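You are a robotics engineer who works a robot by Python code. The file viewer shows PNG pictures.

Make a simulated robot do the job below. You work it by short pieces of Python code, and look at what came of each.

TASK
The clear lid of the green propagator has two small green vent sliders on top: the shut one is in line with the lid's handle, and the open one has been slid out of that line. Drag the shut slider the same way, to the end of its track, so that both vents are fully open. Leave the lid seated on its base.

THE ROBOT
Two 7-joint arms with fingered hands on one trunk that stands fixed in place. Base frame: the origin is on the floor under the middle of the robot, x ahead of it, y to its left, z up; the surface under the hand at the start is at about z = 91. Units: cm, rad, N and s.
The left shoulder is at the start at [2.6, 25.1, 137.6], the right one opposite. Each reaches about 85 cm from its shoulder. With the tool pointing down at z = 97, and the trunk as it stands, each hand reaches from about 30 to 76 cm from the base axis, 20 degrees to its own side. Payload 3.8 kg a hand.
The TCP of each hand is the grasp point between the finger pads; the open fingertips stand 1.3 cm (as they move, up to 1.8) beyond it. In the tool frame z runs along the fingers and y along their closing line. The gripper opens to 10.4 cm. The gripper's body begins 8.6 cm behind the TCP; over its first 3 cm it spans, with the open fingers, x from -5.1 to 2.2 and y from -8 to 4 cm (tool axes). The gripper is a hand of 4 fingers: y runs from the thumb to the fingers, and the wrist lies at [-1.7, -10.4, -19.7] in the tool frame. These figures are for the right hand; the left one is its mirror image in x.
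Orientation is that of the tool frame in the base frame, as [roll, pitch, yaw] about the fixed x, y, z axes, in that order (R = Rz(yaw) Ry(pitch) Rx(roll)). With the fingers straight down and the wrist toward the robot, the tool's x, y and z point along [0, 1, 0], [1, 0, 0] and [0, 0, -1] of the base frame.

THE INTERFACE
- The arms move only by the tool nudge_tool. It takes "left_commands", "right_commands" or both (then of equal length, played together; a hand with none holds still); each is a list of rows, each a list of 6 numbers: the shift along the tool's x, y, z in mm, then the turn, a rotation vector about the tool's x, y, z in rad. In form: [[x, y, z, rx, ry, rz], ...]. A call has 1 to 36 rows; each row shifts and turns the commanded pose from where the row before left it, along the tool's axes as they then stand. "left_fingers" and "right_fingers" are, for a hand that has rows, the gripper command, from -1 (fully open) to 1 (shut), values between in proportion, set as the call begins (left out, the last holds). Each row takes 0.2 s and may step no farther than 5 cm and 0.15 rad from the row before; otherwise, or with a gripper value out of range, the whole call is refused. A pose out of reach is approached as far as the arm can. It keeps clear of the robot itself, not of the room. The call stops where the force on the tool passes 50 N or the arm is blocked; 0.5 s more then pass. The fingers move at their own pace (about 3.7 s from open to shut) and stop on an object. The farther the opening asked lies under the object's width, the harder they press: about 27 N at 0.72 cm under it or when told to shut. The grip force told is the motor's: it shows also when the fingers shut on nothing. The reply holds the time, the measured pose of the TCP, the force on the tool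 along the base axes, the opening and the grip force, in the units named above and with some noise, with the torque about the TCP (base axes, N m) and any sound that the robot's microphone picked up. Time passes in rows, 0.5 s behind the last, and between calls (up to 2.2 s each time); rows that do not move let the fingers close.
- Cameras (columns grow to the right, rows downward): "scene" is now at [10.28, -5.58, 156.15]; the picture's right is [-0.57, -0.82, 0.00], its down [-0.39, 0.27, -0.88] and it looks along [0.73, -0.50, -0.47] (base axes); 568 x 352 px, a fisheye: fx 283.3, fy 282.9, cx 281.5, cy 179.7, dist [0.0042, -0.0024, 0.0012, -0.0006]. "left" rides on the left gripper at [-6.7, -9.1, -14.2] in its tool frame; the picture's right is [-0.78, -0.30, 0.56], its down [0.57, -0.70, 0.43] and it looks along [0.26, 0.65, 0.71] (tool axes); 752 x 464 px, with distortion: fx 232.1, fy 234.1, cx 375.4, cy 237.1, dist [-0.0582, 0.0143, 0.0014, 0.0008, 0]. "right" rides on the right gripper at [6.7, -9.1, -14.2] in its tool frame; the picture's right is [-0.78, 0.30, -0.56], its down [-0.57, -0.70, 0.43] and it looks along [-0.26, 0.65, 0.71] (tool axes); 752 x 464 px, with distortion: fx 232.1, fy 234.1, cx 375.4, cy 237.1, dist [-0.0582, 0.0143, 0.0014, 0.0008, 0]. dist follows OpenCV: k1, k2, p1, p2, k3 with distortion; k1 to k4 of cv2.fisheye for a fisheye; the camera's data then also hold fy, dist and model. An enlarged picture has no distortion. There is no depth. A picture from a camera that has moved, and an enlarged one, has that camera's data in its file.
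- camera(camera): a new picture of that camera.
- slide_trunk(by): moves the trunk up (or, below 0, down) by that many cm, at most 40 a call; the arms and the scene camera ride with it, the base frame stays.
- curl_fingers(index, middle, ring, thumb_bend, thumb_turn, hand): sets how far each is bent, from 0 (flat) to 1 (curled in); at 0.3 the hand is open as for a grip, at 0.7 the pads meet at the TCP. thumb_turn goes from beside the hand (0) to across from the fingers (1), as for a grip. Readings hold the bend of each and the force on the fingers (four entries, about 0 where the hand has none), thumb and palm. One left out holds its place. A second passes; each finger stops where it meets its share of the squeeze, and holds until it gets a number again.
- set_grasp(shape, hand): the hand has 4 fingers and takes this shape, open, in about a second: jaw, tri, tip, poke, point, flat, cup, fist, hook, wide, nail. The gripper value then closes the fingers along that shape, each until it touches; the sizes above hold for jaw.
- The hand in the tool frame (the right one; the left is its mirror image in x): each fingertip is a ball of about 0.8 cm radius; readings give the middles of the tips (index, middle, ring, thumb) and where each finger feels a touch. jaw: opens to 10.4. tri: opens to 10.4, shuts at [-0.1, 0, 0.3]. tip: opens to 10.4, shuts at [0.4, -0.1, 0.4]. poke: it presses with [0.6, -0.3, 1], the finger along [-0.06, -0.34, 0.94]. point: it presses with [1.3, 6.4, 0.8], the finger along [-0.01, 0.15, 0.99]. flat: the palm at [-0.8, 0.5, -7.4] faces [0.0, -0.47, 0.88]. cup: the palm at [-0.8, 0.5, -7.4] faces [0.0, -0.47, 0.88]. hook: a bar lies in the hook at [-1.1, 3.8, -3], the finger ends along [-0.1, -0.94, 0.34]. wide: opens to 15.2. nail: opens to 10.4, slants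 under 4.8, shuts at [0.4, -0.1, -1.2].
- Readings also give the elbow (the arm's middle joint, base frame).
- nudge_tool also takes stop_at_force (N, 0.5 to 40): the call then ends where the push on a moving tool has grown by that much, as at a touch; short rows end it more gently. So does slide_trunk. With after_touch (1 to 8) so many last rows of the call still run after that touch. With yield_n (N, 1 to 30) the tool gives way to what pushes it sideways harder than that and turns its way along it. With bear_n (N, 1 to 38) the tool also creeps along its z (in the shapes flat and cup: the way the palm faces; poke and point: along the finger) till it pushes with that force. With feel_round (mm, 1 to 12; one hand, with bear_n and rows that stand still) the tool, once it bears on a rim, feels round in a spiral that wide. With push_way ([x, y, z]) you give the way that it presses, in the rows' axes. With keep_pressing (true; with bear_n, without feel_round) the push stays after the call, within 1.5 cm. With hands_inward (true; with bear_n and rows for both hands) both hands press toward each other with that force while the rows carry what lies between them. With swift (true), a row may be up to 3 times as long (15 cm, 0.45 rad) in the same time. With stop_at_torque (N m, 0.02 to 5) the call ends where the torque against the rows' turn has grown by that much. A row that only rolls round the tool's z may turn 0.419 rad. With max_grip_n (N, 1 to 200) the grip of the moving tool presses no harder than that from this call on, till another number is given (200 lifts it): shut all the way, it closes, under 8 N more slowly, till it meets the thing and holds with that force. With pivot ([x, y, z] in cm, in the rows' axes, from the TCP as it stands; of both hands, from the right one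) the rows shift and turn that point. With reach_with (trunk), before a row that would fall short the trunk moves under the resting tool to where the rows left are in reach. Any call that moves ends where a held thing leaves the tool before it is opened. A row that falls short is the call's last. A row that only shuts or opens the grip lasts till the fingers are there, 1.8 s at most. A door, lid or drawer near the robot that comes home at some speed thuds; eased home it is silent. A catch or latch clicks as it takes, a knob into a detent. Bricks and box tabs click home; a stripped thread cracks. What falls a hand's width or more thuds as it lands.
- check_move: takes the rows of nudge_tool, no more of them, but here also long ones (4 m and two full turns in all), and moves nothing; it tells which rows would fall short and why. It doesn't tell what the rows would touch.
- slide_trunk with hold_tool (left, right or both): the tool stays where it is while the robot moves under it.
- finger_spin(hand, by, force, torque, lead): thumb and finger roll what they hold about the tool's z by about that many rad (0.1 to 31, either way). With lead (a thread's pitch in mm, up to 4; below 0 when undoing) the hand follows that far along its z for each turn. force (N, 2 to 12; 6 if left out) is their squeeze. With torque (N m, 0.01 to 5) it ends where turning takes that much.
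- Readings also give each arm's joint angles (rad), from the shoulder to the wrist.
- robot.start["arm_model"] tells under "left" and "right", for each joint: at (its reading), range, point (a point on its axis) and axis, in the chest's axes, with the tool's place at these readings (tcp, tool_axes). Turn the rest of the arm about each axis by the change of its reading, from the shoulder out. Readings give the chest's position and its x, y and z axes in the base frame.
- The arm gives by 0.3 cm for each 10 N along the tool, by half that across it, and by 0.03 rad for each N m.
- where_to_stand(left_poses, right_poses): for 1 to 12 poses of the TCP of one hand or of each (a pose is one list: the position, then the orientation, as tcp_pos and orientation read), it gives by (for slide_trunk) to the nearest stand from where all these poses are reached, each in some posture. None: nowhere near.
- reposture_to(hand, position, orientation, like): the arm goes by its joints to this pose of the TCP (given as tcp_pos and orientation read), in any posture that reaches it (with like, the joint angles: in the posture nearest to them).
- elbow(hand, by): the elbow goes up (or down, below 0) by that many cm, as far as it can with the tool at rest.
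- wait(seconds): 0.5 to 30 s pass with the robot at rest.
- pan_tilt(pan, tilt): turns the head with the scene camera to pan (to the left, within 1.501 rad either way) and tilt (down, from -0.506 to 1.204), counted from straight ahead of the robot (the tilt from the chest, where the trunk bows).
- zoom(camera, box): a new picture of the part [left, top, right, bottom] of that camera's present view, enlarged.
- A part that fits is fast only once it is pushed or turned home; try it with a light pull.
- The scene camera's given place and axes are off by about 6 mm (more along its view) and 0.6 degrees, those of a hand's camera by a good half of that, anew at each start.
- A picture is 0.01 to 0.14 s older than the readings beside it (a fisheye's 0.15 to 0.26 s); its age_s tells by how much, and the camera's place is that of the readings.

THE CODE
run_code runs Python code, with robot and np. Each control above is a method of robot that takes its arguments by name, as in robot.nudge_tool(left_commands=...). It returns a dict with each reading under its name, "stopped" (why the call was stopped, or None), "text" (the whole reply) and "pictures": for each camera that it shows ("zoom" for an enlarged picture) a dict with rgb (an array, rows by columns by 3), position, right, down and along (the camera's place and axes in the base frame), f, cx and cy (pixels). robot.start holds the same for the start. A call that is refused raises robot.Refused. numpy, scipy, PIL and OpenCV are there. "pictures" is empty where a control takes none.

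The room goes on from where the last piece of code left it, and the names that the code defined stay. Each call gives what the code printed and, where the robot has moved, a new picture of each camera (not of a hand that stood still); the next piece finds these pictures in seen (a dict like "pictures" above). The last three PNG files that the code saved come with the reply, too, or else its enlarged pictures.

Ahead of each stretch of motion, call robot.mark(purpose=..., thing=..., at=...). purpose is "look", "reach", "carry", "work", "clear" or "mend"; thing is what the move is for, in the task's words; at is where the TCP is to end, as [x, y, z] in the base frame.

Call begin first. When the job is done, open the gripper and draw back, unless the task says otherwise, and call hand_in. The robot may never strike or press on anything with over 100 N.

Request:
begin()

```text
The code runs in /workdir/runs/start0.
time: 0.0
left_tcp_pos: [58.36, 13.4, 134.82]
left_orientation: [-3.138, -0.002, 1.571]
left_force: [-0.5, 0.2, 0.3]
left_torque: [0.03, 0.03, 0.02]
left_grip_width: 10.37
left_gripper_force: 0.1
left_shape: jaw
left_bend: [0.3, 0.3, 0.3, 0.3, 0.98]
left_finger forces: [0.1, 0.0, 0.0, 0.0, 0.0, 0.1]
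left_fingertips: [[-1.22, 5.93, 0.26], [1.06, 6.0, 0.41], [3.52, 5.97, 0.04], [-0.04, -5.98, 0.12]]
left_joint angles: [1.318, 0.162, -0.517, 1.531, 0.475, -2.019, 0.562]
left_elbow: [34.35, 28.79, 131.51]
right_tcp_pos: [50.99, -31.3, 129.99]
right_orientation: [3.14, -0.001, 1.571]
right_force: [-0.5, -0.3, -0.2]
right_torque: [0.01, 0.02, -0.01]
right_grip_width: 10.37
right_gripper_force: 0.0
right_shape: jaw
right_bend: [0.3, 0.3, 0.3, 0.3, 0.98]
right_finger forces: [0.0, 0.1, 0.0, 0.0, 0.0, 0.1]
right_fingertips: [[1.15, 5.91, 0.3], [-1.12, 6.06, 0.48], [-3.54, 5.9, 0.03], [-0.01, -6.02, 0.09]]
right_joint angles: [1.007, 0.644, -0.272, 1.936, 0.78, -2.014, 0.476]
right_elbow: [25.93, -43.78, 125.68]
trunk travel left (down, up): [-52.7, 23.0]
chest position: [1.07, -0.07, 137.53]
chest axes: [[0.9998, 0.0, -0.0201], [0.0, 1.0, 0.0007], [0.0201, -0.0007, 0.9998]]
head pan, tilt: [-0.604, 0.487]
at 0 s; pictures: scene, right, left
```

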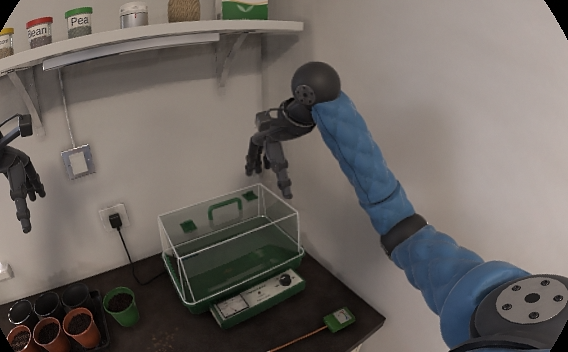

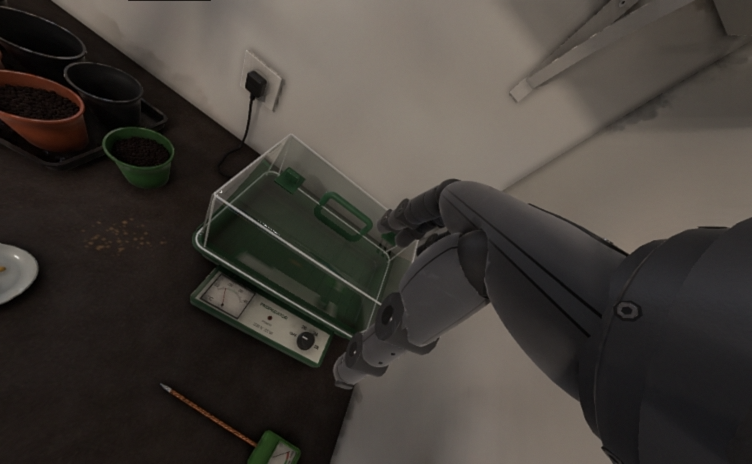

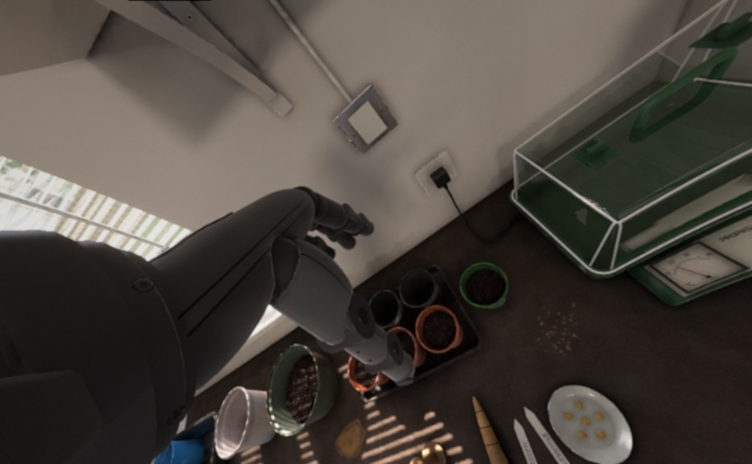

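```python
import pickle
from PIL import Image
print(robot.start.keys())
S=robot.start
for k,v in S['pictures'].items():
    print(k,{a:b for a,b in v.items() if a!='rgb'})
z1=robot.zoom(camera='scene',box=[150,165,320,300])
z2=robot.zoom(camera='scene',box=[170,180,270,245])
z3=robot.zoom(camera='right',box=[260,150,410,260])
for z in (z1,z2,z3):
    print(z['text'])
    v=z['pictures']['zoom'];print(v['rgb'].shape,{a:b for a,b in v.items() if a!='rgb'})
print(S['arm_model'])
```

```text
dict_keys(['stopped', 'text', 'time', 'left_tcp_pos', 'left_orientation', 'left_force', 'left_torque', 'left_grip_width', 'left_gripper_force', 'left_shape', 'left_bend', 'left_finger forces', 'left_fingertips', 'left_joint angles', 'left_elbow', 'right_tcp_pos', 'right_orientation', 'right_force', 'right_torque', 'right_grip_width', 'right_gripper_force', 'right_shape', 'right_bend', 'right_finger forces', 'right_fingertips', 'right_joint angles', 'right_elbow', 'trunk travel left (down, up)', 'chest position', 'chest axes', 'head pan, tilt', 'pictures', 'arm_model'])
scene {'position': array([ 10.28,  -5.58, 156.15]), 'right': array([-0.5675, -0.8234,  0.0013]), 'down': array([-0.3877,  0.2657, -0.8827]), 'along': array([ 0.7264, -0.5014, -0.47  ]), 'f': 283.3, 'cx': 281.5, 'cy': 179.7, 'fy': 282.9, 'dist': array([ 0.0042, -0.0024,  0.0012, -0.0006]), 'model': 'fisheye', 'age_s': 0.174}
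right {'position': array([ 41.86, -24.51, 144.05]), 'right': array([ 0.2963, -0.776 ,  0.5568]), 'down': array([-0.7027, -0.572 , -0.4231]), 'along': array([ 0.6468, -0.2658, -0.7148]), 'f': 232.1, 'cx': 375.4, 'cy': 237.1, 'fy': 234.1, 'dist': array([-0.0582,  0.0143,  0.0014,  0.0008,  0.    ]), 'model': 'radial', 'age_s': 0.052}
left {'position': array([ 49.24,   6.54, 148.87]), 'right': array([-0.2956, -0.7753, -0.5582]), 'down': array([-0.7031,  0.5722, -0.4223]), 'along': array([ 0.6468,  0.2676, -0.7142]), 'f': 232.1, 'cx': 375.4, 'cy': 237.1, 'fy': 234.1, 'dist': array([-0.0582,  0.0143,  0.0014,  0.0008,  0.    ]), 'model': 'radial', 'age_s': 0.044}
2.94 times; it has an f, cx and cy of its own
(568, 568, 3) {'position': array([ 10.28,  -5.58, 156.15]), 'right': array([-0.5675, -0.8234,  0.0013]), 'down': array([-0.3877,  0.2657, -0.8827]), 'along': array([ 0.7264, -0.5014, -0.47  ]), 'f': 833.0, 'cx': 446.4, 'cy': 102.5, 'age_s': 0.174}
5.25 times; it has an f, cx and cy of its own
(568, 568, 3) {'position': array([ 10.28,  -5.58, 156.15]), 'right': array([-0.5675, -0.8234,  0.0013]), 'down': array([-0.3877,  0.2657, -0.8827]), 'along': array([ 0.7264, -0.5014, -0.47  ]), 'f': 1486.3, 'cx': 628.4, 'cy': 98.9, 'age_s': 0.174}
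4.11 times; it has an f, cx and cy of its own
(459, 752, 3) {'position': array([ 41.86, -24.51, 144.05]), 'right': array([ 0.2963, -0.776 ,  0.5568]), 'down': array([-0.7027, -0.572 , -0.4231]), 'along': array([ 0.6468, -0.2658, -0.7148]), 'f': 954.9, 'cx': 547.3, 'cy': 364.3, 'age_s': 0.052}
{'left': {'at': [1.31772, 0.16284, -0.51679, 1.5303, 0.47438, -2.019, 0.56269], 'range': [[-1.15192, 2.96706], [-0.40143, 2.56563], [-2.56563, 2.56563], [0.03491, 2.51327], [-2.86234, 2.86234], [-2.00713, 2.00713], [-3.00197, 3.00197]], 'point': [[1.54, 18.26, 0.07], [1.54, 25.16, 0.06], [10.79, 26.73, -2.3], [33.23, 28.94, -5.37], [39.17, 24.9, 1.55], [45.87, 15.19, 17.99], [49.27, 15.19, 13.67]], 'axis': [[0.0, -1.0, 0.0007], [0.2471, 0.0007, 0.969], [-0.9562, -0.1619, 0.2439], [0.0144, -0.8582, -0.5131], [-0.3309, 0.4801, -0.8124], [-0.4181, -0.8464, -0.3299], [-0.6191, -0.0002, 0.7853]], 'slides': [False, False, False, False, False, False, False], 'tcp': [56.74, 13.51, -1.43], 'tool_axes': [[-0.001, 1.0, -0.0005], [0.9998, 0.001, 0.0218], [0.0218, -0.0004, -0.9998]]}, 'right': {'at': [1.00758, 0.64438, -0.2714, 1.93574, 0.77999, -2.01498, 0.477], 'range': [[-1.15192, 2.96706], [-0.40143, 2.56563], [-2.56563, 2.56563], [0.03491, 2.51327], [-2.86234, 2.86234], [-2.00713, 2.00713], [-3.00197, 3.00197]], 'point': [[1.54, -18.07, 0.09], [1.54, -24.97, 0.1], [8.09, -30.78, -4.0], [25.29, -43.71, -11.42], [31.31, -41.19, -3.87], [38.67, -32.79, 13.0], [42.08, -32.79, 8.69]], 'axis': [[0.0, -1.0, 0.0007], [-0.531, -0.0006, -0.8474], [0.6774, -0.601, -0.4241], [-0.348, -0.7698, 0.535], [0.3635, 0.4152, 0.8339], [0.3603, -0.8882, 0.2852], [0.6196, -0.0007, -0.7849]], 'slides': [False, False, False, False, False, False, False], 'tcp': [49.55, -31.13, -6.41], 'tool_axes': [[0.0001, 1.0, -0.0008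], [0.9997, -0.0001, 0.0224], [0.0224, -0.0008, -0.9997]]}}
at 0 s; pictures: 002_zoom.png, 003_zoom.png, 004_zoom.png
```

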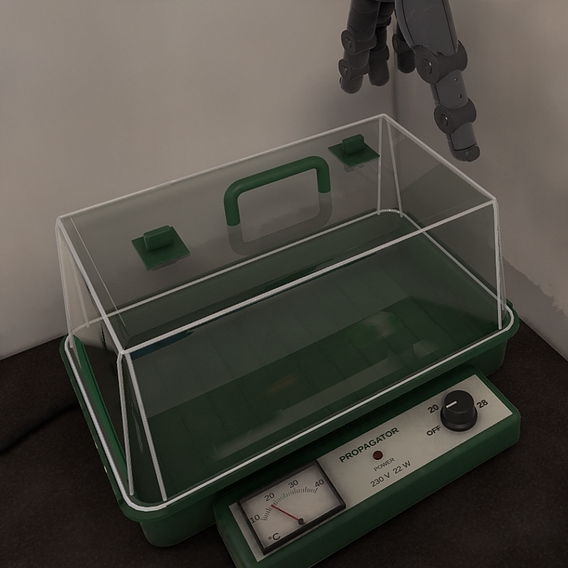

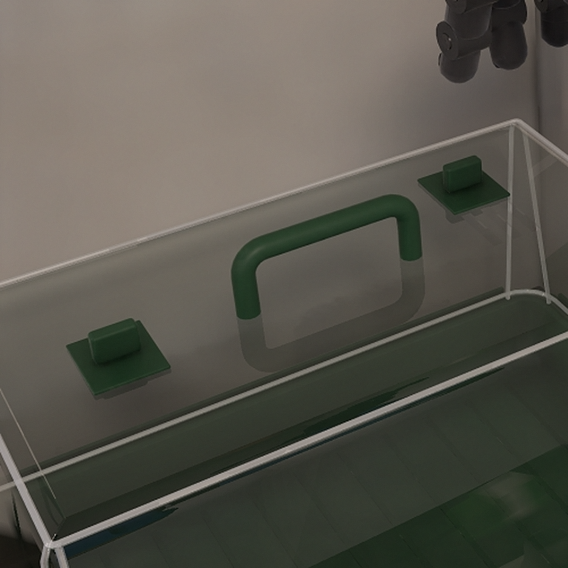

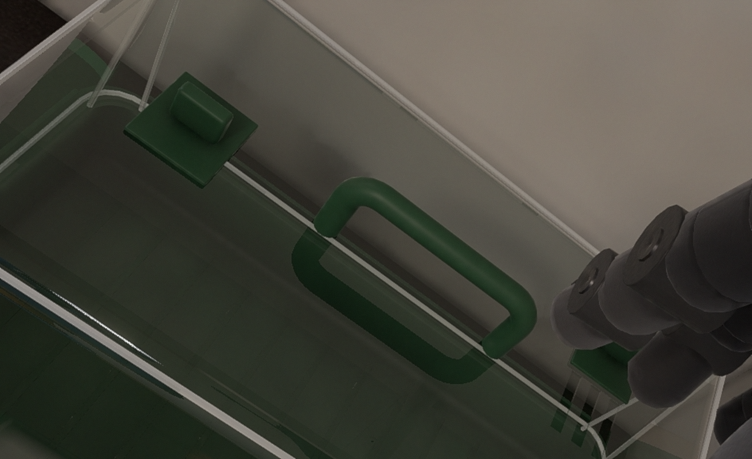

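```python
z4=robot.zoom(camera='scene',box=[160,200,220,255])
z5=robot.zoom(camera='right',box=[255,155,335,205])
z6=robot.zoom(camera='left',box=[540,10,752,200])
for z in (z4,z5,z6):
    print(z['text'])
    v=z['pictures']['zoom'];print(v['rgb'].shape,{a:b for a,b in v.items() if a!='rgb'})
```

```text
7.48 times; it has an f, cx and cy of its own
(568, 568, 3) {'position': array([ 10.28,  -5.58, 156.15]), 'right': array([-0.5675, -0.8234,  0.0013]), 'down': array([-0.3877,  0.2657, -0.8827]), 'along': array([ 0.7264, -0.5014, -0.47  ]), 'f': 2118.9, 'cx': 1014.4, 'cy': -101.7, 'age_s': 0.174}
8.90 times; it has an f, cx and cy of its own
(459, 752, 3) {'position': array([ 41.86, -24.51, 144.05]), 'right': array([ 0.2963, -0.776 ,  0.5568]), 'down': array([-0.7027, -0.572 , -0.4231]), 'along': array([ 0.6468, -0.2658, -0.7148]), 'f': 2064.9, 'cx': 1105.4, 'cy': 742.9, 'age_s': 0.052}
2.27 times; it has an f, cx and cy of its own
(459, 752, 3) {'position': array([ 49.24,   6.54, 148.87]), 'right': array([-0.2956, -0.7753, -0.5582]), 'down': array([-0.7031,  0.5722, -0.4223]), 'along': array([ 0.6468,  0.2676, -0.7142]), 'f': 527.8, 'cx': -184.8, 'cy': 545.3, 'age_s': 0.044}
at 0 s; pictures: 005_zoom.png, 006_zoom.png, 007_zoom.png
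```

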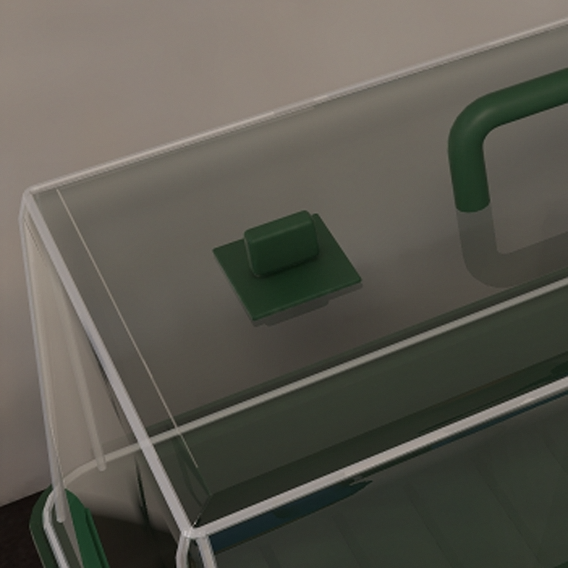

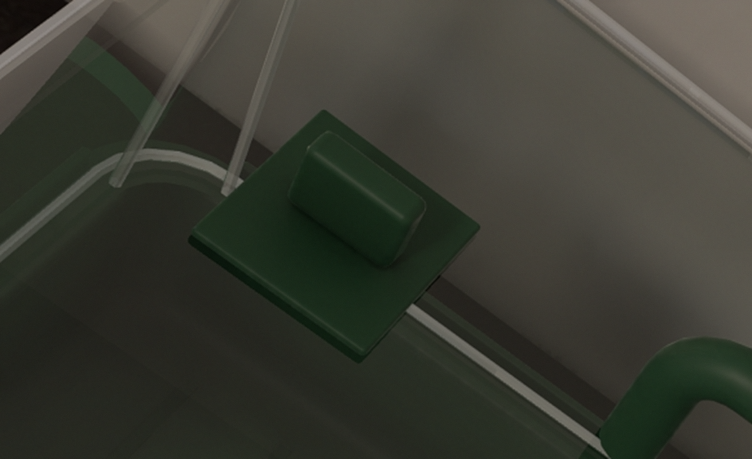

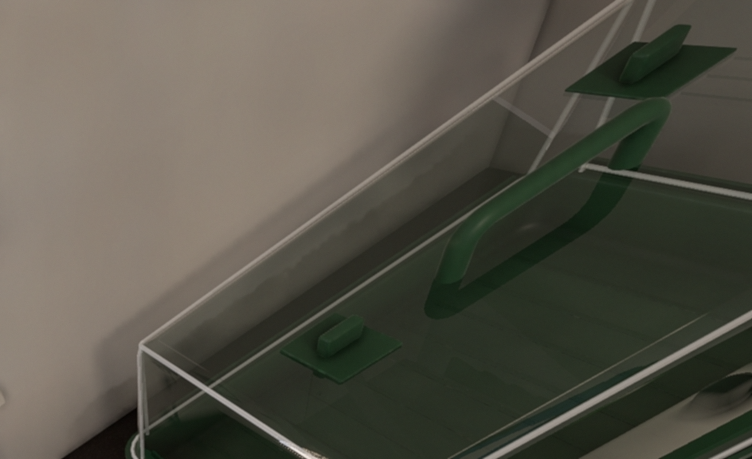

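```python
def P(z): return z['pictures']['zoom']
def ray(c,u,v):
    d=c['along']+c['right']*(u-c['cx'])/c['f']+c['down']*(v-c['cy'])/c.get('fy',c['f'])
    return np.array(c['position']),d/np.linalg.norm(d)
def tri(obs):
    A=np.zeros((3,3));b=np.zeros(3);rs=[ray(*o) for o in obs]
    for p,d in rs:
        M=np.eye(3)-np.outer(d,d);A+=M;b+=M@p
    x=np.linalg.solve(A,b)
    return x.round(2),[round(float(np.linalg.norm(np.cross(x-p,d))),2) for p,d in rs]
def onz(c,u,v,z):
    p,d=ray(c,u,v);return (p+d*(z-p[2])/d[2]).round(2)
def proj(c,x):
    d=np.array(x)-c['position'];return np.array([c['cx']+c['f']*(d@c['right'])/(d@c['along']),c['cy']+c.get('fy',c['f'])*(d@c['down'])/(d@c['along'])])
pts={
'A back-left':[(P(z4),213,248),(P(z5),324,110),(P(z6),280,351)],
'A front-left':[(P(z4),253,317),(P(z5),191,233),(P(z6),340,381)],
'A front-right':[(P(z4),361,279),(P(z5),362,354),(P(z6),402,345)],
'A back-right':[(P(z4),318,213),(P(z5),481,226)],
'handle L foot':[(P(z2),247,314),(P(z3),326,227),(P(z6),448,282)],
'handle R foot':[(P(z2),411,256),(P(z3),494,349),(P(z6),623,166)],
'B back-left':[(P(z2),417,179),(P(z6),566,91)],
'B front-left':[(P(z2),453,213),(P(z6),664,97),(P(z3),571,359)],
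'B front-right':[(P(z2),510,194),(P(z6),737,47),(P(z3),629,399)],
'lid BL':[(P(z1),59,219),(P(z6),142,346)],
'lid BR':[(P(z1),384,115),(P(z6),634,-3)],
}
for k,o in pts.items(): print(k,tri(o))
for k,o in pts.items(): print(k,[onz(*x,110) for x in o])
for uv in [(59,219),(384,115),(495,200),(124,351)]: print(onz(P(z1),*uv,110))
```

```text
A back-left (array([ 72.43, -15.98, 111.83]), [0.54, 0.31, 0.47])
A front-left (array([ 68.09, -15.99, 111.85]), [0.51, 0.35, 0.34])
A front-right (array([ 68.04, -19.53, 111.8 ]), [0.53, 0.33, 0.44])
A back-right (array([ 72.29, -19.69, 112.2 ]), [0.34, 0.34])
handle L foot (array([ 70.25, -24.28, 111.47]), [0.59, 0.4, 0.57])
handle R foot (array([ 70.38, -33.52, 111.4 ]), [0.57, 0.45, 0.5])
B back-left (array([ 76.12, -36.4 , 112.37]), [0.42, 0.42])
B front-left (array([ 72.16, -37.04, 112.04]), [0.47, 0.38, 0.41])
B front-right (array([ 72.41, -40.75, 111.86]), [0.44, 0.44, 0.39])
lid BL (array([ 79.35, -11.34, 112.04]), [0.34, 0.34])
lid BR (array([ 80.42, -45.4 , 110.98]), [0.73, 0.73])
A back-left [array([ 75.97, -16.52, 110.  ]), array([ 73.95, -15.82, 110.  ]), array([ 73.12, -16.62, 110.  ])]
A front-left [array([ 71.37, -16.53, 110.  ]), array([ 69.24, -15.8 , 110.  ]), array([ 68.77, -16.74, 110.  ])]
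A front-right [array([ 71.31, -20.24, 110.  ]), array([ 69.26, -19.57, 110.  ]), array([ 68.6 , -20.32, 110.  ])]
A back-right [array([ 75.9 , -20.26, 110.  ]), array([ 73.98, -19.6 , 110.  ])]
handle L foot [array([ 73.24, -25.  , 110.  ]), array([ 71.39, -24.67, 110.  ]), array([ 70.56, -24.86, 110.  ])]
handle R foot [array([ 73.21, -34.48, 110.  ]), array([ 71.41, -34.34, 110.  ]), array([ 70.74, -34.33, 110.  ])]
B back-left [array([ 80.36, -38.56, 110.  ]), array([ 77.47, -38.54, 110.  ])]
B front-left [array([ 75.79, -38.51, 110.  ]), array([ 73.08, -38.91, 110.  ]), array([ 73.93, -38.25, 110.  ])]
B front-right [array([ 75.73, -42.28, 110.  ]), array([ 73.17, -42.46, 110.  ]), array([ 74.12, -42.12, 110.  ])]
lid BL [array([ 83. , -11.9, 110. ]), array([ 80.72, -11.96, 110.  ])]
lid BR [array([ 83.14, -47.18, 110.  ]), array([ 80.52, -45.55, 110.  ])]
[ 83.  -11.9 110. ]
[ 83.14 -47.18 110.  ]
[ 62.44 -47.31 110.  ]
[ 62.5  -12.09 110.  ]
at 0 s; pictures: none, as the robot has not moved
```

```python
from scipy.spatial.transform import Rotation as Rot
def Rm(o): return Rot.from_euler('xyz',o).as_matrix()
R0=np.array([[0,1,0],[1,0,0],[0,0,-1]],float).T
# handle top and knob top
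print('handle top mid',tri([(P(z2),326,224),(P(z3),447,243),(P(z6),556,168)]))
print('knob top',tri([(P(z4),279,223),(P(z5),367,176),(P(z6),341,329)]))
def Rw(tilt,roll,yaw=0):
    # tilt>0: fingers point forward; roll>0: top of the hand leans left
    return Rot.from_rotvec([-roll,0,0]).as_matrix()@Rot.from_rotvec([0,-tilt,0]).as_matrix()@Rot.from_rotvec([0,0,yaw]).as_matrix()@R0
p0=np.array(S['right_tcp_pos']);Rs=Rm(S['right_orientation'])
def row(pa,Ra,pb,Rb): return list(Ra.T@(np.array(pb)-pa)*10)+list(Rot.from_matrix(Ra.T@Rb).as_rotvec())
for t,r,y in [(0,0,0),(0.15,0.26,0),(0.2,0.3,0),(0.15,0.26,0.2)]:
    R=Rw(t,r,y)
    a=np.array([66.5,-18.3,118]);b=np.array([68,-18.3,113.4]);c=np.array([73.5,-18.3,113.4])
    print(t,r,y,R.round(2).T.tolist(),robot.check_move(right_commands=[row(p0,Rs,a,R),row(a,R,b,R),row(b,R,c,R)])['text'])
robot.mark(purpose='reach',thing='shut vent slider',at=[67.8,-18.3,113.4])
r=robot.set_grasp(shape='poke',hand='right');print(r['text'])
robot.zoom(camera='scene',box=[225,95,335,205])
```

```text
handle top mid (array([ 70.38, -28.79, 115.11]), [0.5, 0.25, 0.47])
knob top (array([ 70.27, -17.77, 113.45]), [0.53, 0.31, 0.42])
0 0 0 [[0.0, 1.0, 0.0], [1.0, 0.0, 0.0], [0.0, 0.0, -1.0]] every row is in reach
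right fingertips at the last pose, as now bent (base frame): [[79.2, -17.0, 113.1], [79.3, -19.3, 113.0], [79.2, -21.7, 113.4], [67.3, -18.2, 113.3]]
0.15 0.26 0 [[0.0, 0.97, -0.26], [0.99, 0.04, 0.14], [0.15, -0.25, -0.96]] every row is in reach
right fingertips at the last pose, as now bent (base frame): [[79.2, -16.9, 113.6], [79.3, -19.2, 114.2], [79.1, -21.4, 115.1], [67.4, -18.5, 112.4]]
0.2 0.3 0 [[0.0, 0.96, -0.3], [0.98, 0.06, 0.19], [0.2, -0.29, -0.94]] every row is in reach
right fingertips at the last pose, as now bent (base frame): [[79.1, -16.8, 113.9], [79.2, -19.1, 114.5], [79.1, -21.2, 115.5], [67.4, -18.6, 112.2]]
0.15 0.26 0.2 [[-0.2, 0.94, -0.28], [0.97, 0.23, 0.09], [0.15, -0.25, -0.96]] every row is in reach
right fingertips at the last pose, as now bent (base frame): [[78.8, -15.8, 113.3], [79.4, -18.0, 113.8], [79.7, -20.2, 114.9], [67.5, -19.6, 112.8]]
time: 1.6
left_tcp_pos: [58.35, 13.43, 134.8]
left_orientation: [-3.136, -0.002, 1.571]
left_force: [-1.1, 0.0, 0.8]
left_torque: [-0.03, 0.01, 0.01]
left_grip_width: 10.37
left_gripper_force: 0.0
left_shape: jaw
left_bend: [0.3, 0.3, 0.3, 0.3, 0.98]
left_finger forces: [0.0, 0.0, 0.1, 0.0, 0.1, 0.0]
left_fingertips: [[-1.22, 5.93, 0.26], [1.06, 6.0, 0.41], [3.52, 5.97, 0.04], [-0.04, -5.98, 0.12]]
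left_joint angles: [1.318, 0.162, -0.517, 1.531, 0.475, -2.019, 0.562]
left_elbow: [34.29, 28.99, 131.54]
right_tcp_pos: [50.96, -31.28, 129.94]
right_orientation: [3.14, -0.003, 1.571]
right_force: [-0.8, -0.4, -0.4]
right_torque: [-0.01, -0.04, 0.03]
right_grip_width: 0.0
right_gripper_force: 0.0
right_shape: poke
right_bend: [0.6, 0.92, 0.93, 0.0, 0.78]
right_finger forces: [0.0, 0.0, 0.0, 0.1, 0.0, 0.0]
right_fingertips: [[0.84, 1.3, 0.64], [-1.03, -0.27, -4.42], [-2.94, -0.58, -5.07], [2.65, 2.42, -1.3]]
right_joint angles: [1.007, 0.644, -0.271, 1.937, 0.78, -2.016, 0.478]
right_elbow: [25.97, -43.65, 125.43]
trunk travel left (down, up): [-52.7, 23.0]
chest position: [1.06, -0.07, 137.53]
chest axes: [[0.9998, 0.0, -0.0201], [0.0, 1.0, 0.0007], [0.0201, -0.0007, 0.9998]]
head pan, tilt: [-0.604, 0.487]
at 2 s; pictures: scene, right, 013_zoom.png
```

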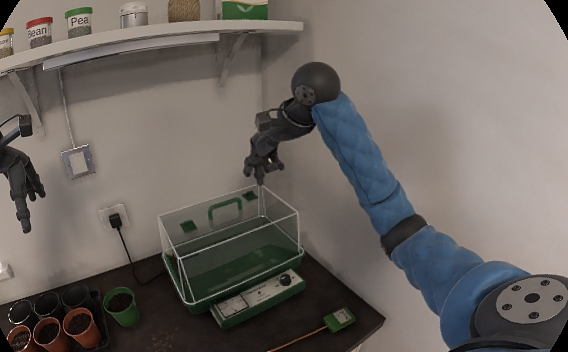

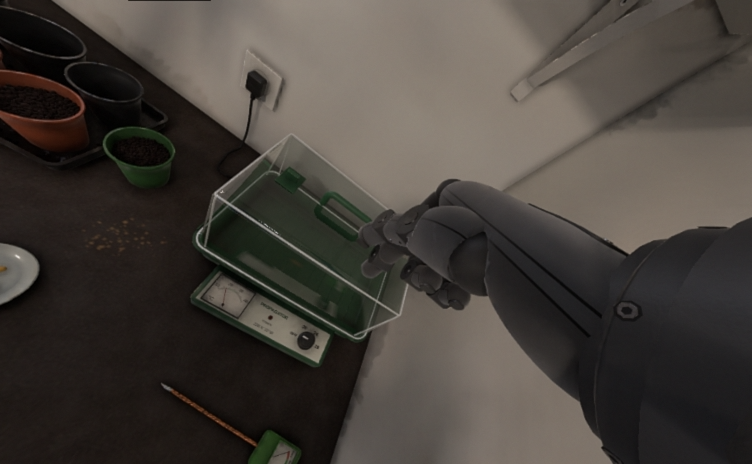

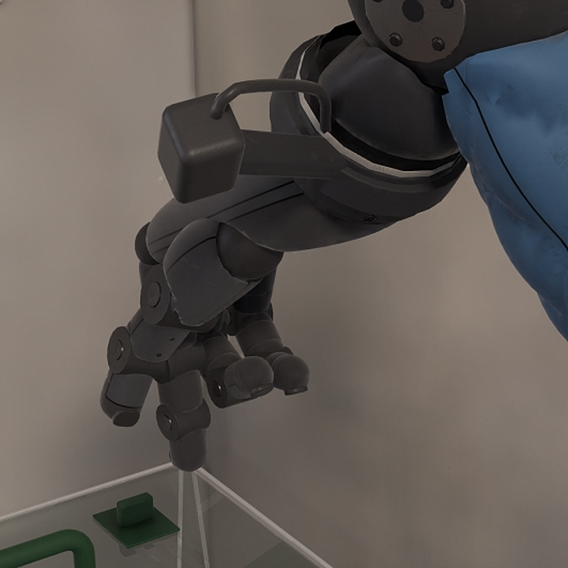

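```python
r=robot.wait(seconds=0.5)
def show(r):
    print('stopped',r['stopped'],'t',r['time'])
    for k in ['tcp_pos','orientation','force','torque','bend','finger forces','fingertips','joint angles','elbow']:
        print(' ',k,r['right_'+k])
    p=np.array(r['right_tcp_pos']);R=Rm(r['right_orientation'])
    print('  tips base',(p+np.array(r['right_fingertips'])@R.T).round(2).tolist())
    for l in r['text'].split('\n'):
        if not l.startswith(('left_','right_','chest','trunk','head','time')): print('  >>',l)
show(r)
za=robot.zoom(camera='scene',box=[230,130,300,200])
zb=robot.zoom(camera='right',box=[320,180,500,320])
```

```text
stopped None t 2.1
  tcp_pos [50.97, -31.28, 129.94]
  orientation [3.14, -0.003, 1.571]
  force [0.8, 0.3, -0.8]
  torque [-0.01, 0.0, -0.01]
  bend [0.8, 0.93, 0.95, 1.0, 0.81]
  finger forces [0.0, 0.1, 0.1, 0.0, 0.1, 0.0]
  fingertips [[0.57, -2.3, -1.03], [-1.06, -0.36, -4.47], [-3.01, -0.72, -5.42], [1.83, 1.83, -4.31]]
  joint angles [1.007, 0.644, -0.271, 1.937, 0.78, -2.016, 0.478]
  elbow [25.97, -43.65, 125.43]
  tips base [[48.67, -30.71, 130.97], [50.6, -32.35, 134.41], [50.24, -34.31, 135.35], [52.79, -29.46, 134.26]]
at 2 s; pictures: scene, 016_zoom.png, 017_zoom.png
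```

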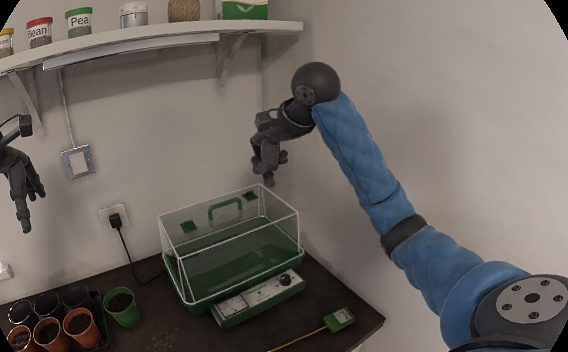

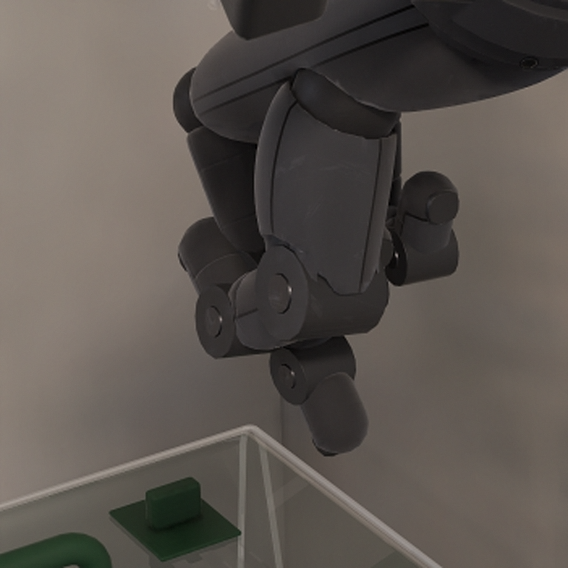

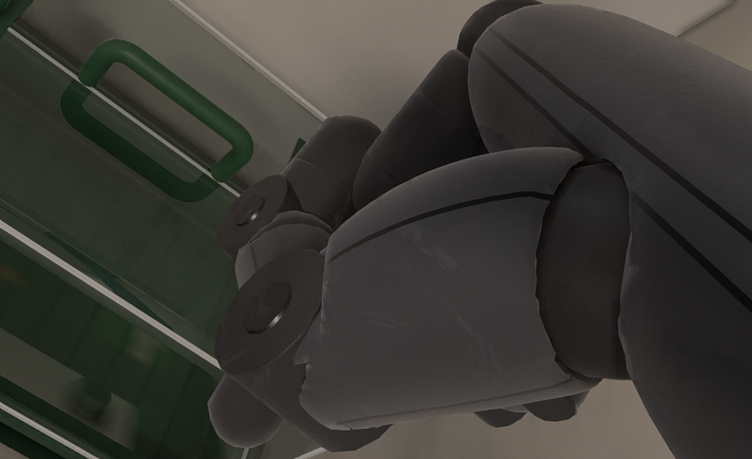

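```python
r=robot.wait(seconds=0.5)
show(r)
za=robot.zoom(camera='scene',box=[230,130,300,200])
zb=robot.zoom(camera='right',box=[320,180,500,320])
```

```text
stopped None t 2.6
  tcp_pos [50.97, -31.28, 129.94]
  orientation [3.14, -0.003, 1.571]
  force [0.0, -0.5, 0.3]
  torque [0.02, 0.03, -0.01]
  bend [0.85, 0.93, 0.95, 1.0, 0.81]
  finger forces [0.0, 0.1, 0.0, 0.0, 0.0, 0.0]
  fingertips [[0.47, -3.09, -2.29], [-1.06, -0.36, -4.47], [-3.01, -0.72, -5.42], [1.83, 1.83, -4.31]]
  joint angles [1.007, 0.644, -0.271, 1.936, 0.78, -2.016, 0.478]
  elbow [25.97, -43.65, 125.43]
  tips base [[47.88, -30.82, 132.23], [50.6, -32.35, 134.41], [50.24, -34.31, 135.35], [52.79, -29.46, 134.26]]
at 3 s; pictures: scene, 020_zoom.png, 021_zoom.png
```

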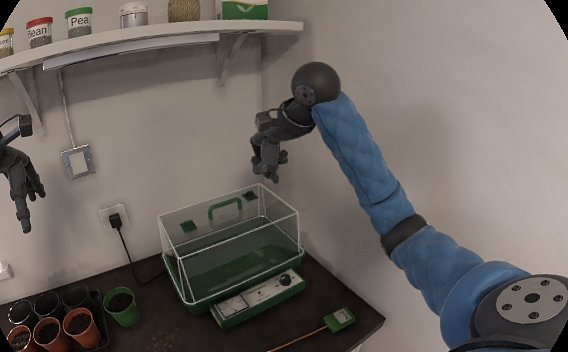

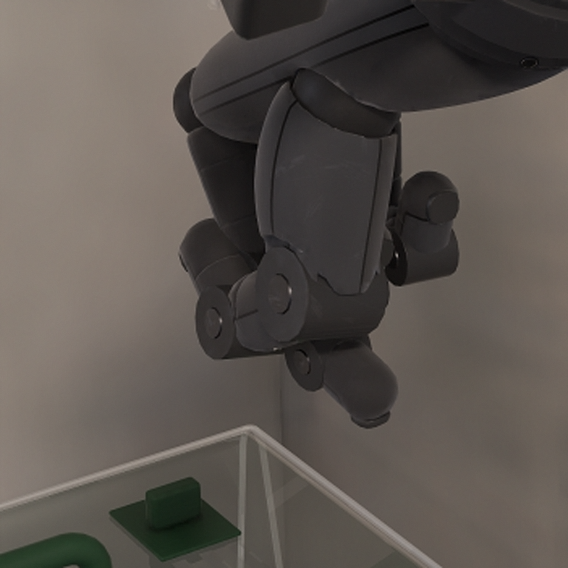

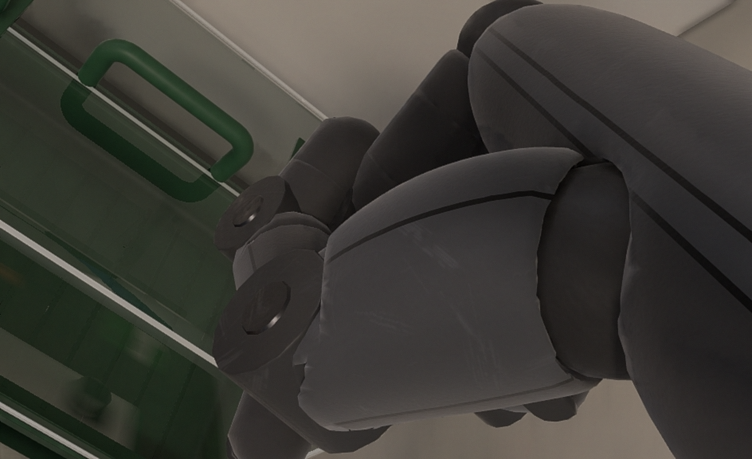

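```python
from scipy.spatial.transform import Slerp
cmd_p=p0.copy();cmd_R=Rs.copy()
def rows_for(poses):
    rows=[];p,R=cmd_p,cmd_R
    for q,Q in poses:
        rows.append([float(x) for x in row(p,R,q,Q)]);p,R=np.array(q),Q
    return rows
def path(pb,Rb,n,ease=True):
    sl=Slerp([0,1],Rot.from_matrix([cmd_R,Rb]))
    out=[]
    for i in range(1,n+1):
        s=i/n
        if ease: s=3*s*s-2*s**3
        out.append((cmd_p+(np.array(pb)-cmd_p)*s,sl(min(s,1)).as_matrix()))
    return out
def go(poses,**kw):
    global cmd_p,cmd_R
    r=robot.nudge_tool(right_commands=rows_for(poses),**kw)
    if r['stopped']:
        cmd_p=np.array(r['right_tcp_pos']);cmd_R=Rm(r['right_orientation'])
    else:
        cmd_p,cmd_R=np.array(poses[-1][0]),poses[-1][1]
    show(r);return r
Rt=Rw(0.12,0.17)
tgt=[64.0,-18.5,118.0]
robot.mark(purpose='reach',thing='shut vent slider',at=tgt)
r=go(path(tgt,Rt,11))
za=robot.zoom(camera='scene',box=[160,165,240,245])
zb=robot.zoom(camera='right',box=[270,160,450,320])
zc=robot.zoom(camera='left',box=[540,80,700,220])
```

```text
stopped None t 6.0
  tcp_pos [63.7, -18.3, 117.93]
  orientation [3.024, 0.17, 1.575]
  force [-1.1, 0.4, 0.3]
  torque [0.01, 0.0, 0.01]
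  bend [0.87, 0.93, 0.95, 1.0, 0.81]
  finger forces [0.0, 0.1, 0.1, 0.1, 0.0, 0.0]
  fingertips [[0.53, -3.2, -2.78], [-1.06, -0.36, -4.47], [-3.01, -0.72, -5.42], [1.92, 1.71, -4.16]]
  joint angles [1.077, 0.386, -0.806, 1.538, 0.382, -1.555, 0.602]
  elbow [30.46, -35.19, 124.37]
  tips base [[60.19, -17.39, 120.19], [62.82, -18.6, 122.44], [62.36, -20.38, 123.66], [64.9, -15.67, 121.87]]
  >> right joints allow a turn about the tool's z of: [1.571, -1.745]
at 6 s; pictures: scene, right, 024_zoom.png, 025_zoom.png, 026_zoom.png
```

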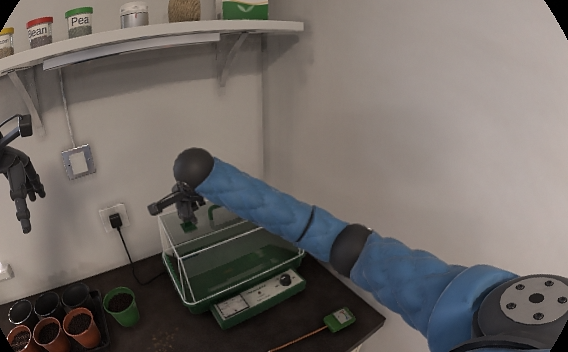

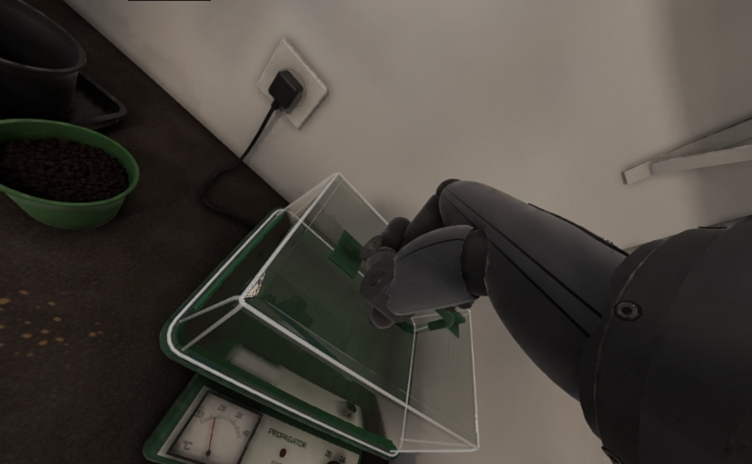

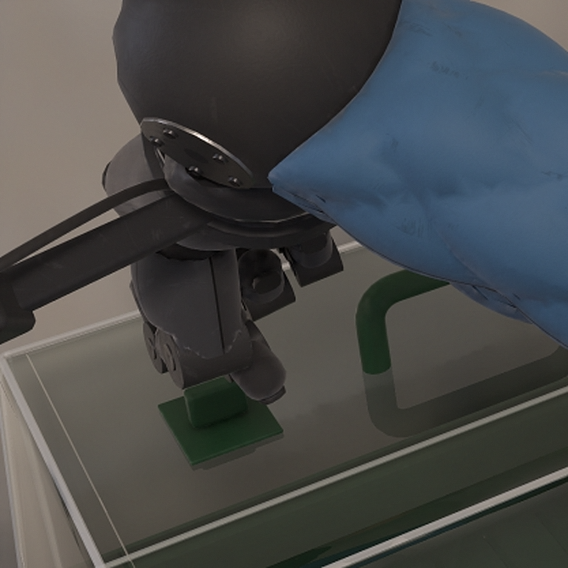

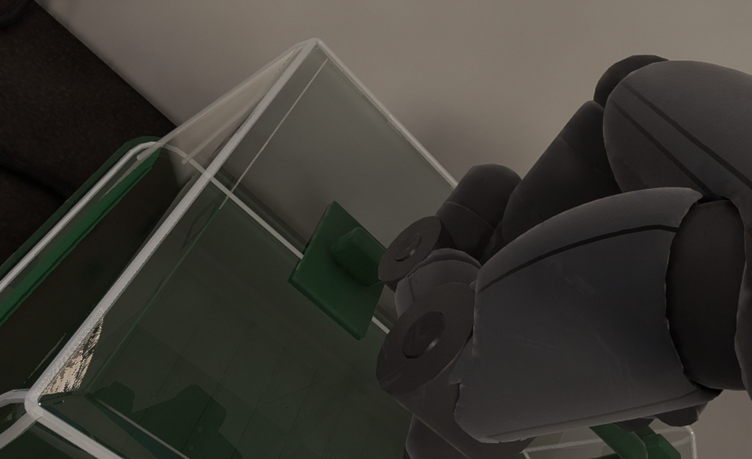

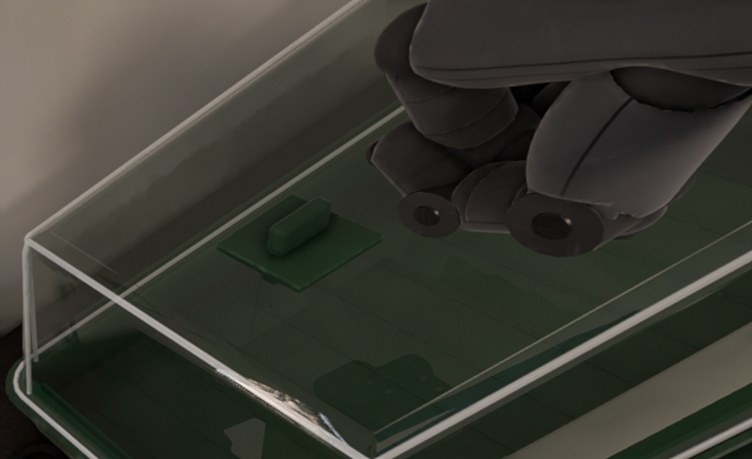

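```python
zh=zb
robot.mark(purpose='reach',thing='shut vent slider',at=[63.5,-18.8,113.8])
r=robot.curl_fingers(index=0.4,hand='right');show(r)
za=robot.zoom(camera='scene',box=[160,195,220,250])
zb=robot.zoom(camera='right',box=[300,190,420,300])
zc=robot.zoom(camera='left',box=[560,100,680,200])
```

```text
stopped None t 7.3
  tcp_pos [63.7, -18.31, 117.92]
  orientation [3.026, 0.17, 1.575]
  force [-0.1, 0.2, 0.4]
  torque [-0.01, 0.01, 0.02]
  bend [0.87, 0.93, 0.95, 1.0, 0.81]
  finger forces [0.1, 0.0, 0.0, 0.0, 0.1, 0.0]
  fingertips [[0.51, -3.16, -2.7], [-1.06, -0.36, -4.47], [-3.01, -0.72, -5.42], [1.69, 1.68, -4.17]]
  joint angles [1.077, 0.386, -0.806, 1.536, 0.382, -1.555, 0.602]
  elbow [30.46, -35.19, 124.37]
  tips base [[60.25, -17.43, 120.12], [62.83, -18.61, 122.43], [62.37, -20.39, 123.65], [64.88, -15.91, 121.91]]
at 7 s; pictures: scene, right, 029_zoom.png, 030_zoom.png, 031_zoom.png
```

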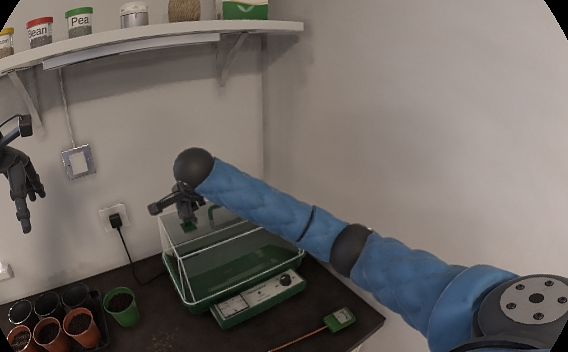

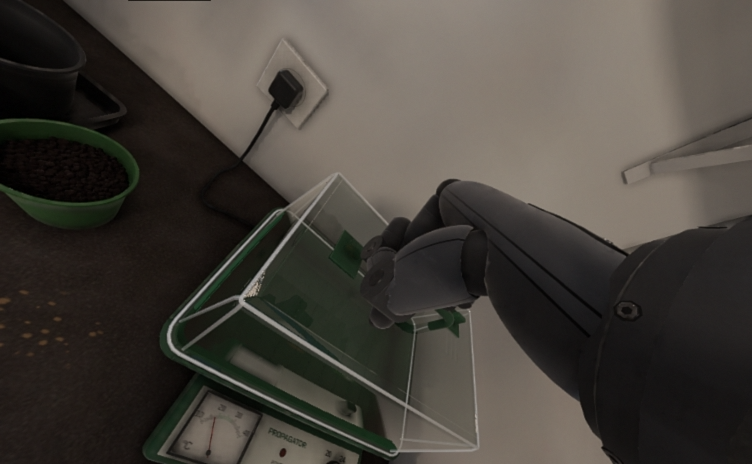

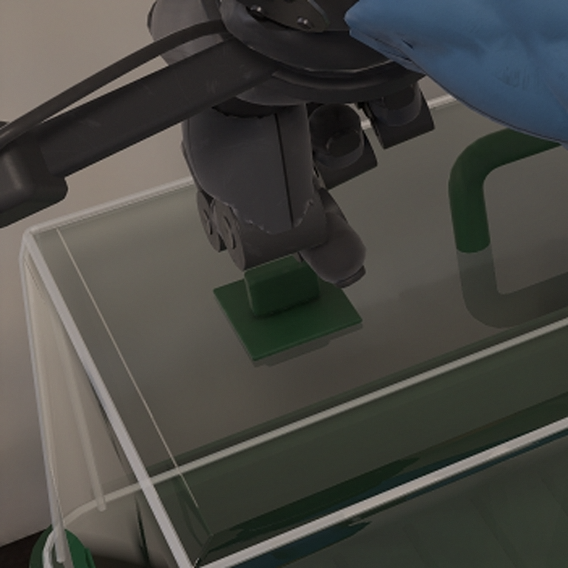

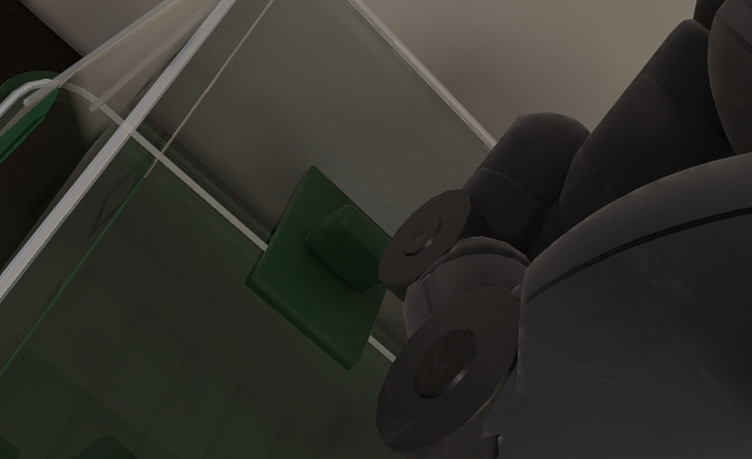

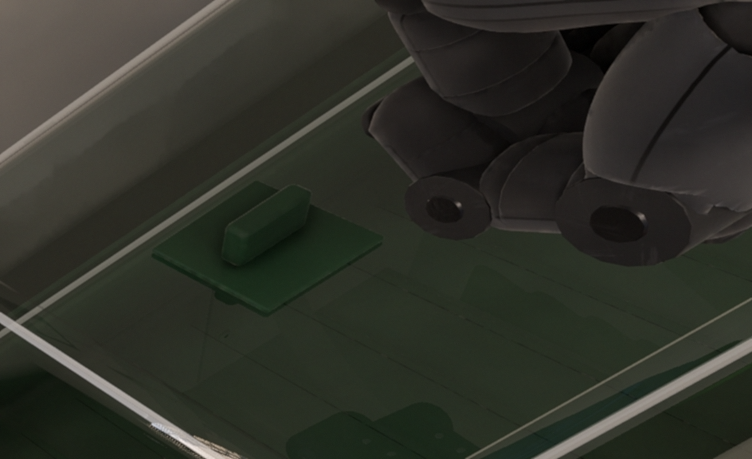

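```python
zh2=zb;zl2=zc;zs2=za
robot.mark(purpose='mend',thing='index finger held by the thumb',at=[63.7,-18.3,117.9])
r=robot.curl_fingers(index=0.4,thumb_bend=0.3,thumb_turn=0.1,hand='right');show(r)
za=robot.zoom(camera='scene',box=[160,195,220,250])
zb=robot.zoom(camera='right',box=[300,190,420,300])
zc=robot.zoom(camera='left',box=[560,80,720,200])
```

```text
stopped None t 8.6
  tcp_pos [63.69, -18.31, 117.92]
  orientation [3.026, 0.17, 1.575]
  force [-0.4, -1.1, -0.8]
  torque [0.01, 0.01, 0.0]
  bend [0.72, 0.93, 0.95, 0.41, 0.46]
  finger forces [0.0, 0.0, 0.0, 0.0, 0.0, 0.0]
  fingertips [[0.64, 0.16, 0.16], [-1.06, -0.36, -4.47], [-3.01, -0.72, -5.42], [7.16, -3.16, -1.94]]
  joint angles [1.077, 0.386, -0.806, 1.536, 0.382, -1.557, 0.602]
  elbow [30.46, -35.19, 124.37]
  tips base [[63.86, -17.7, 117.67], [62.82, -18.61, 122.43], [62.36, -20.39, 123.65], [60.3, -11.0, 118.25]]
at 9 s; pictures: scene, right, 034_zoom.png, 035_zoom.png, 036_zoom.png
```

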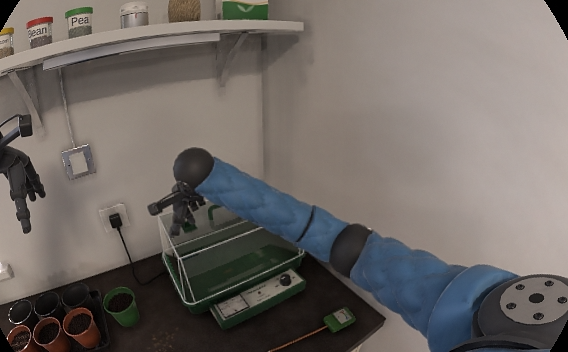

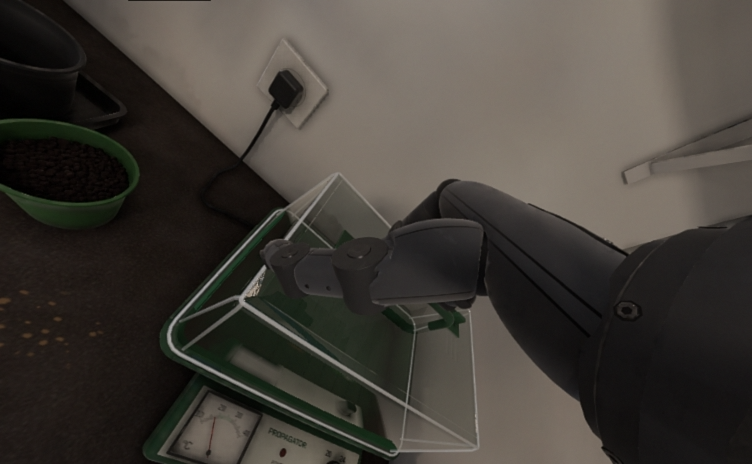

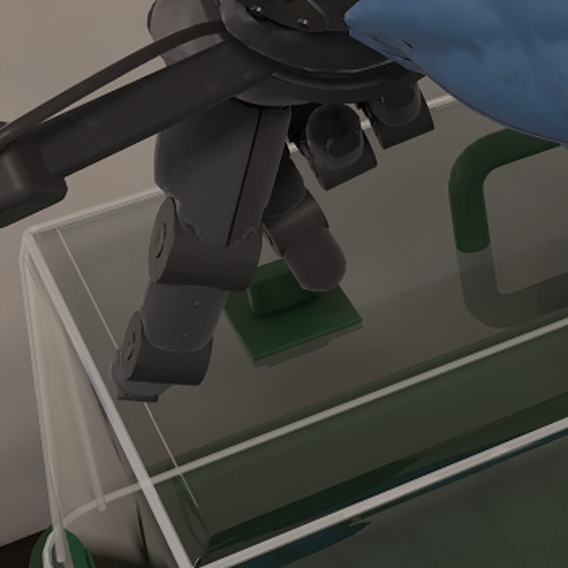

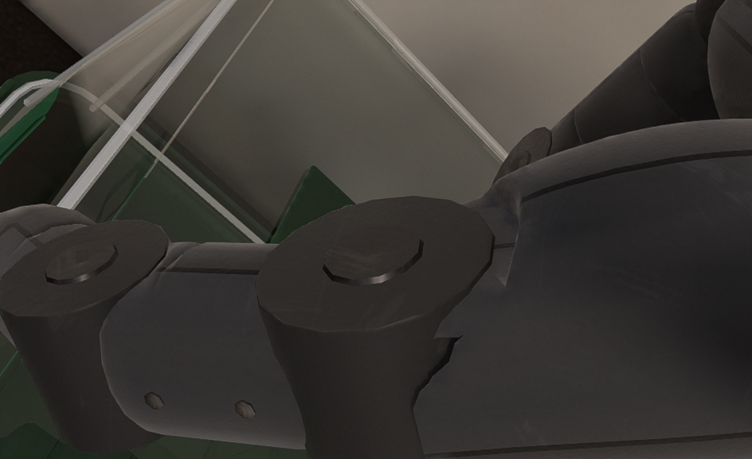

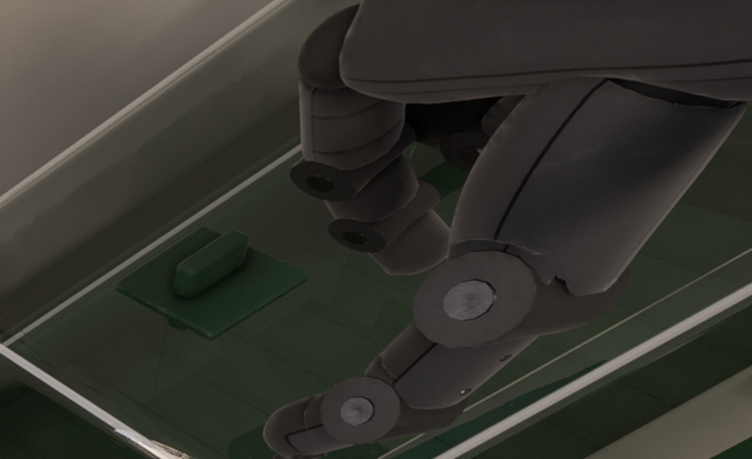

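```python
r=robot.wait(seconds=1.0);show(r)
za=robot.zoom(camera='scene',box=[160,195,220,250])
zb=robot.zoom(camera='right',box=[300,190,420,300])
zc=robot.zoom(camera='left',box=[560,80,720,200])
```

```text
stopped None t 9.6
  tcp_pos [63.69, -18.31, 117.92]
  orientation [3.026, 0.17, 1.575]
  force [-0.8, -0.8, -0.3]
  torque [0.02, 0.03, 0.0]
  bend [0.47, 0.93, 0.95, 0.36, 0.13]
  finger forces [0.0, 0.0, 0.0, 0.0, 0.1, 0.0]
  fingertips [[1.08, 3.6, 0.61], [-1.06, -0.36, -4.47], [-3.01, -0.72, -5.42], [10.42, -3.72, -6.37]]
  joint angles [1.077, 0.386, -0.806, 1.536, 0.382, -1.557, 0.602]
  elbow [30.46, -35.19, 124.37]
  tips base [[67.33, -17.26, 117.55], [62.82, -18.61, 122.43], [62.36, -20.39, 123.65], [59.21, -7.06, 121.97]]
at 10 s; pictures: scene, right, 039_zoom.png, 040_zoom.png, 041_zoom.png
```

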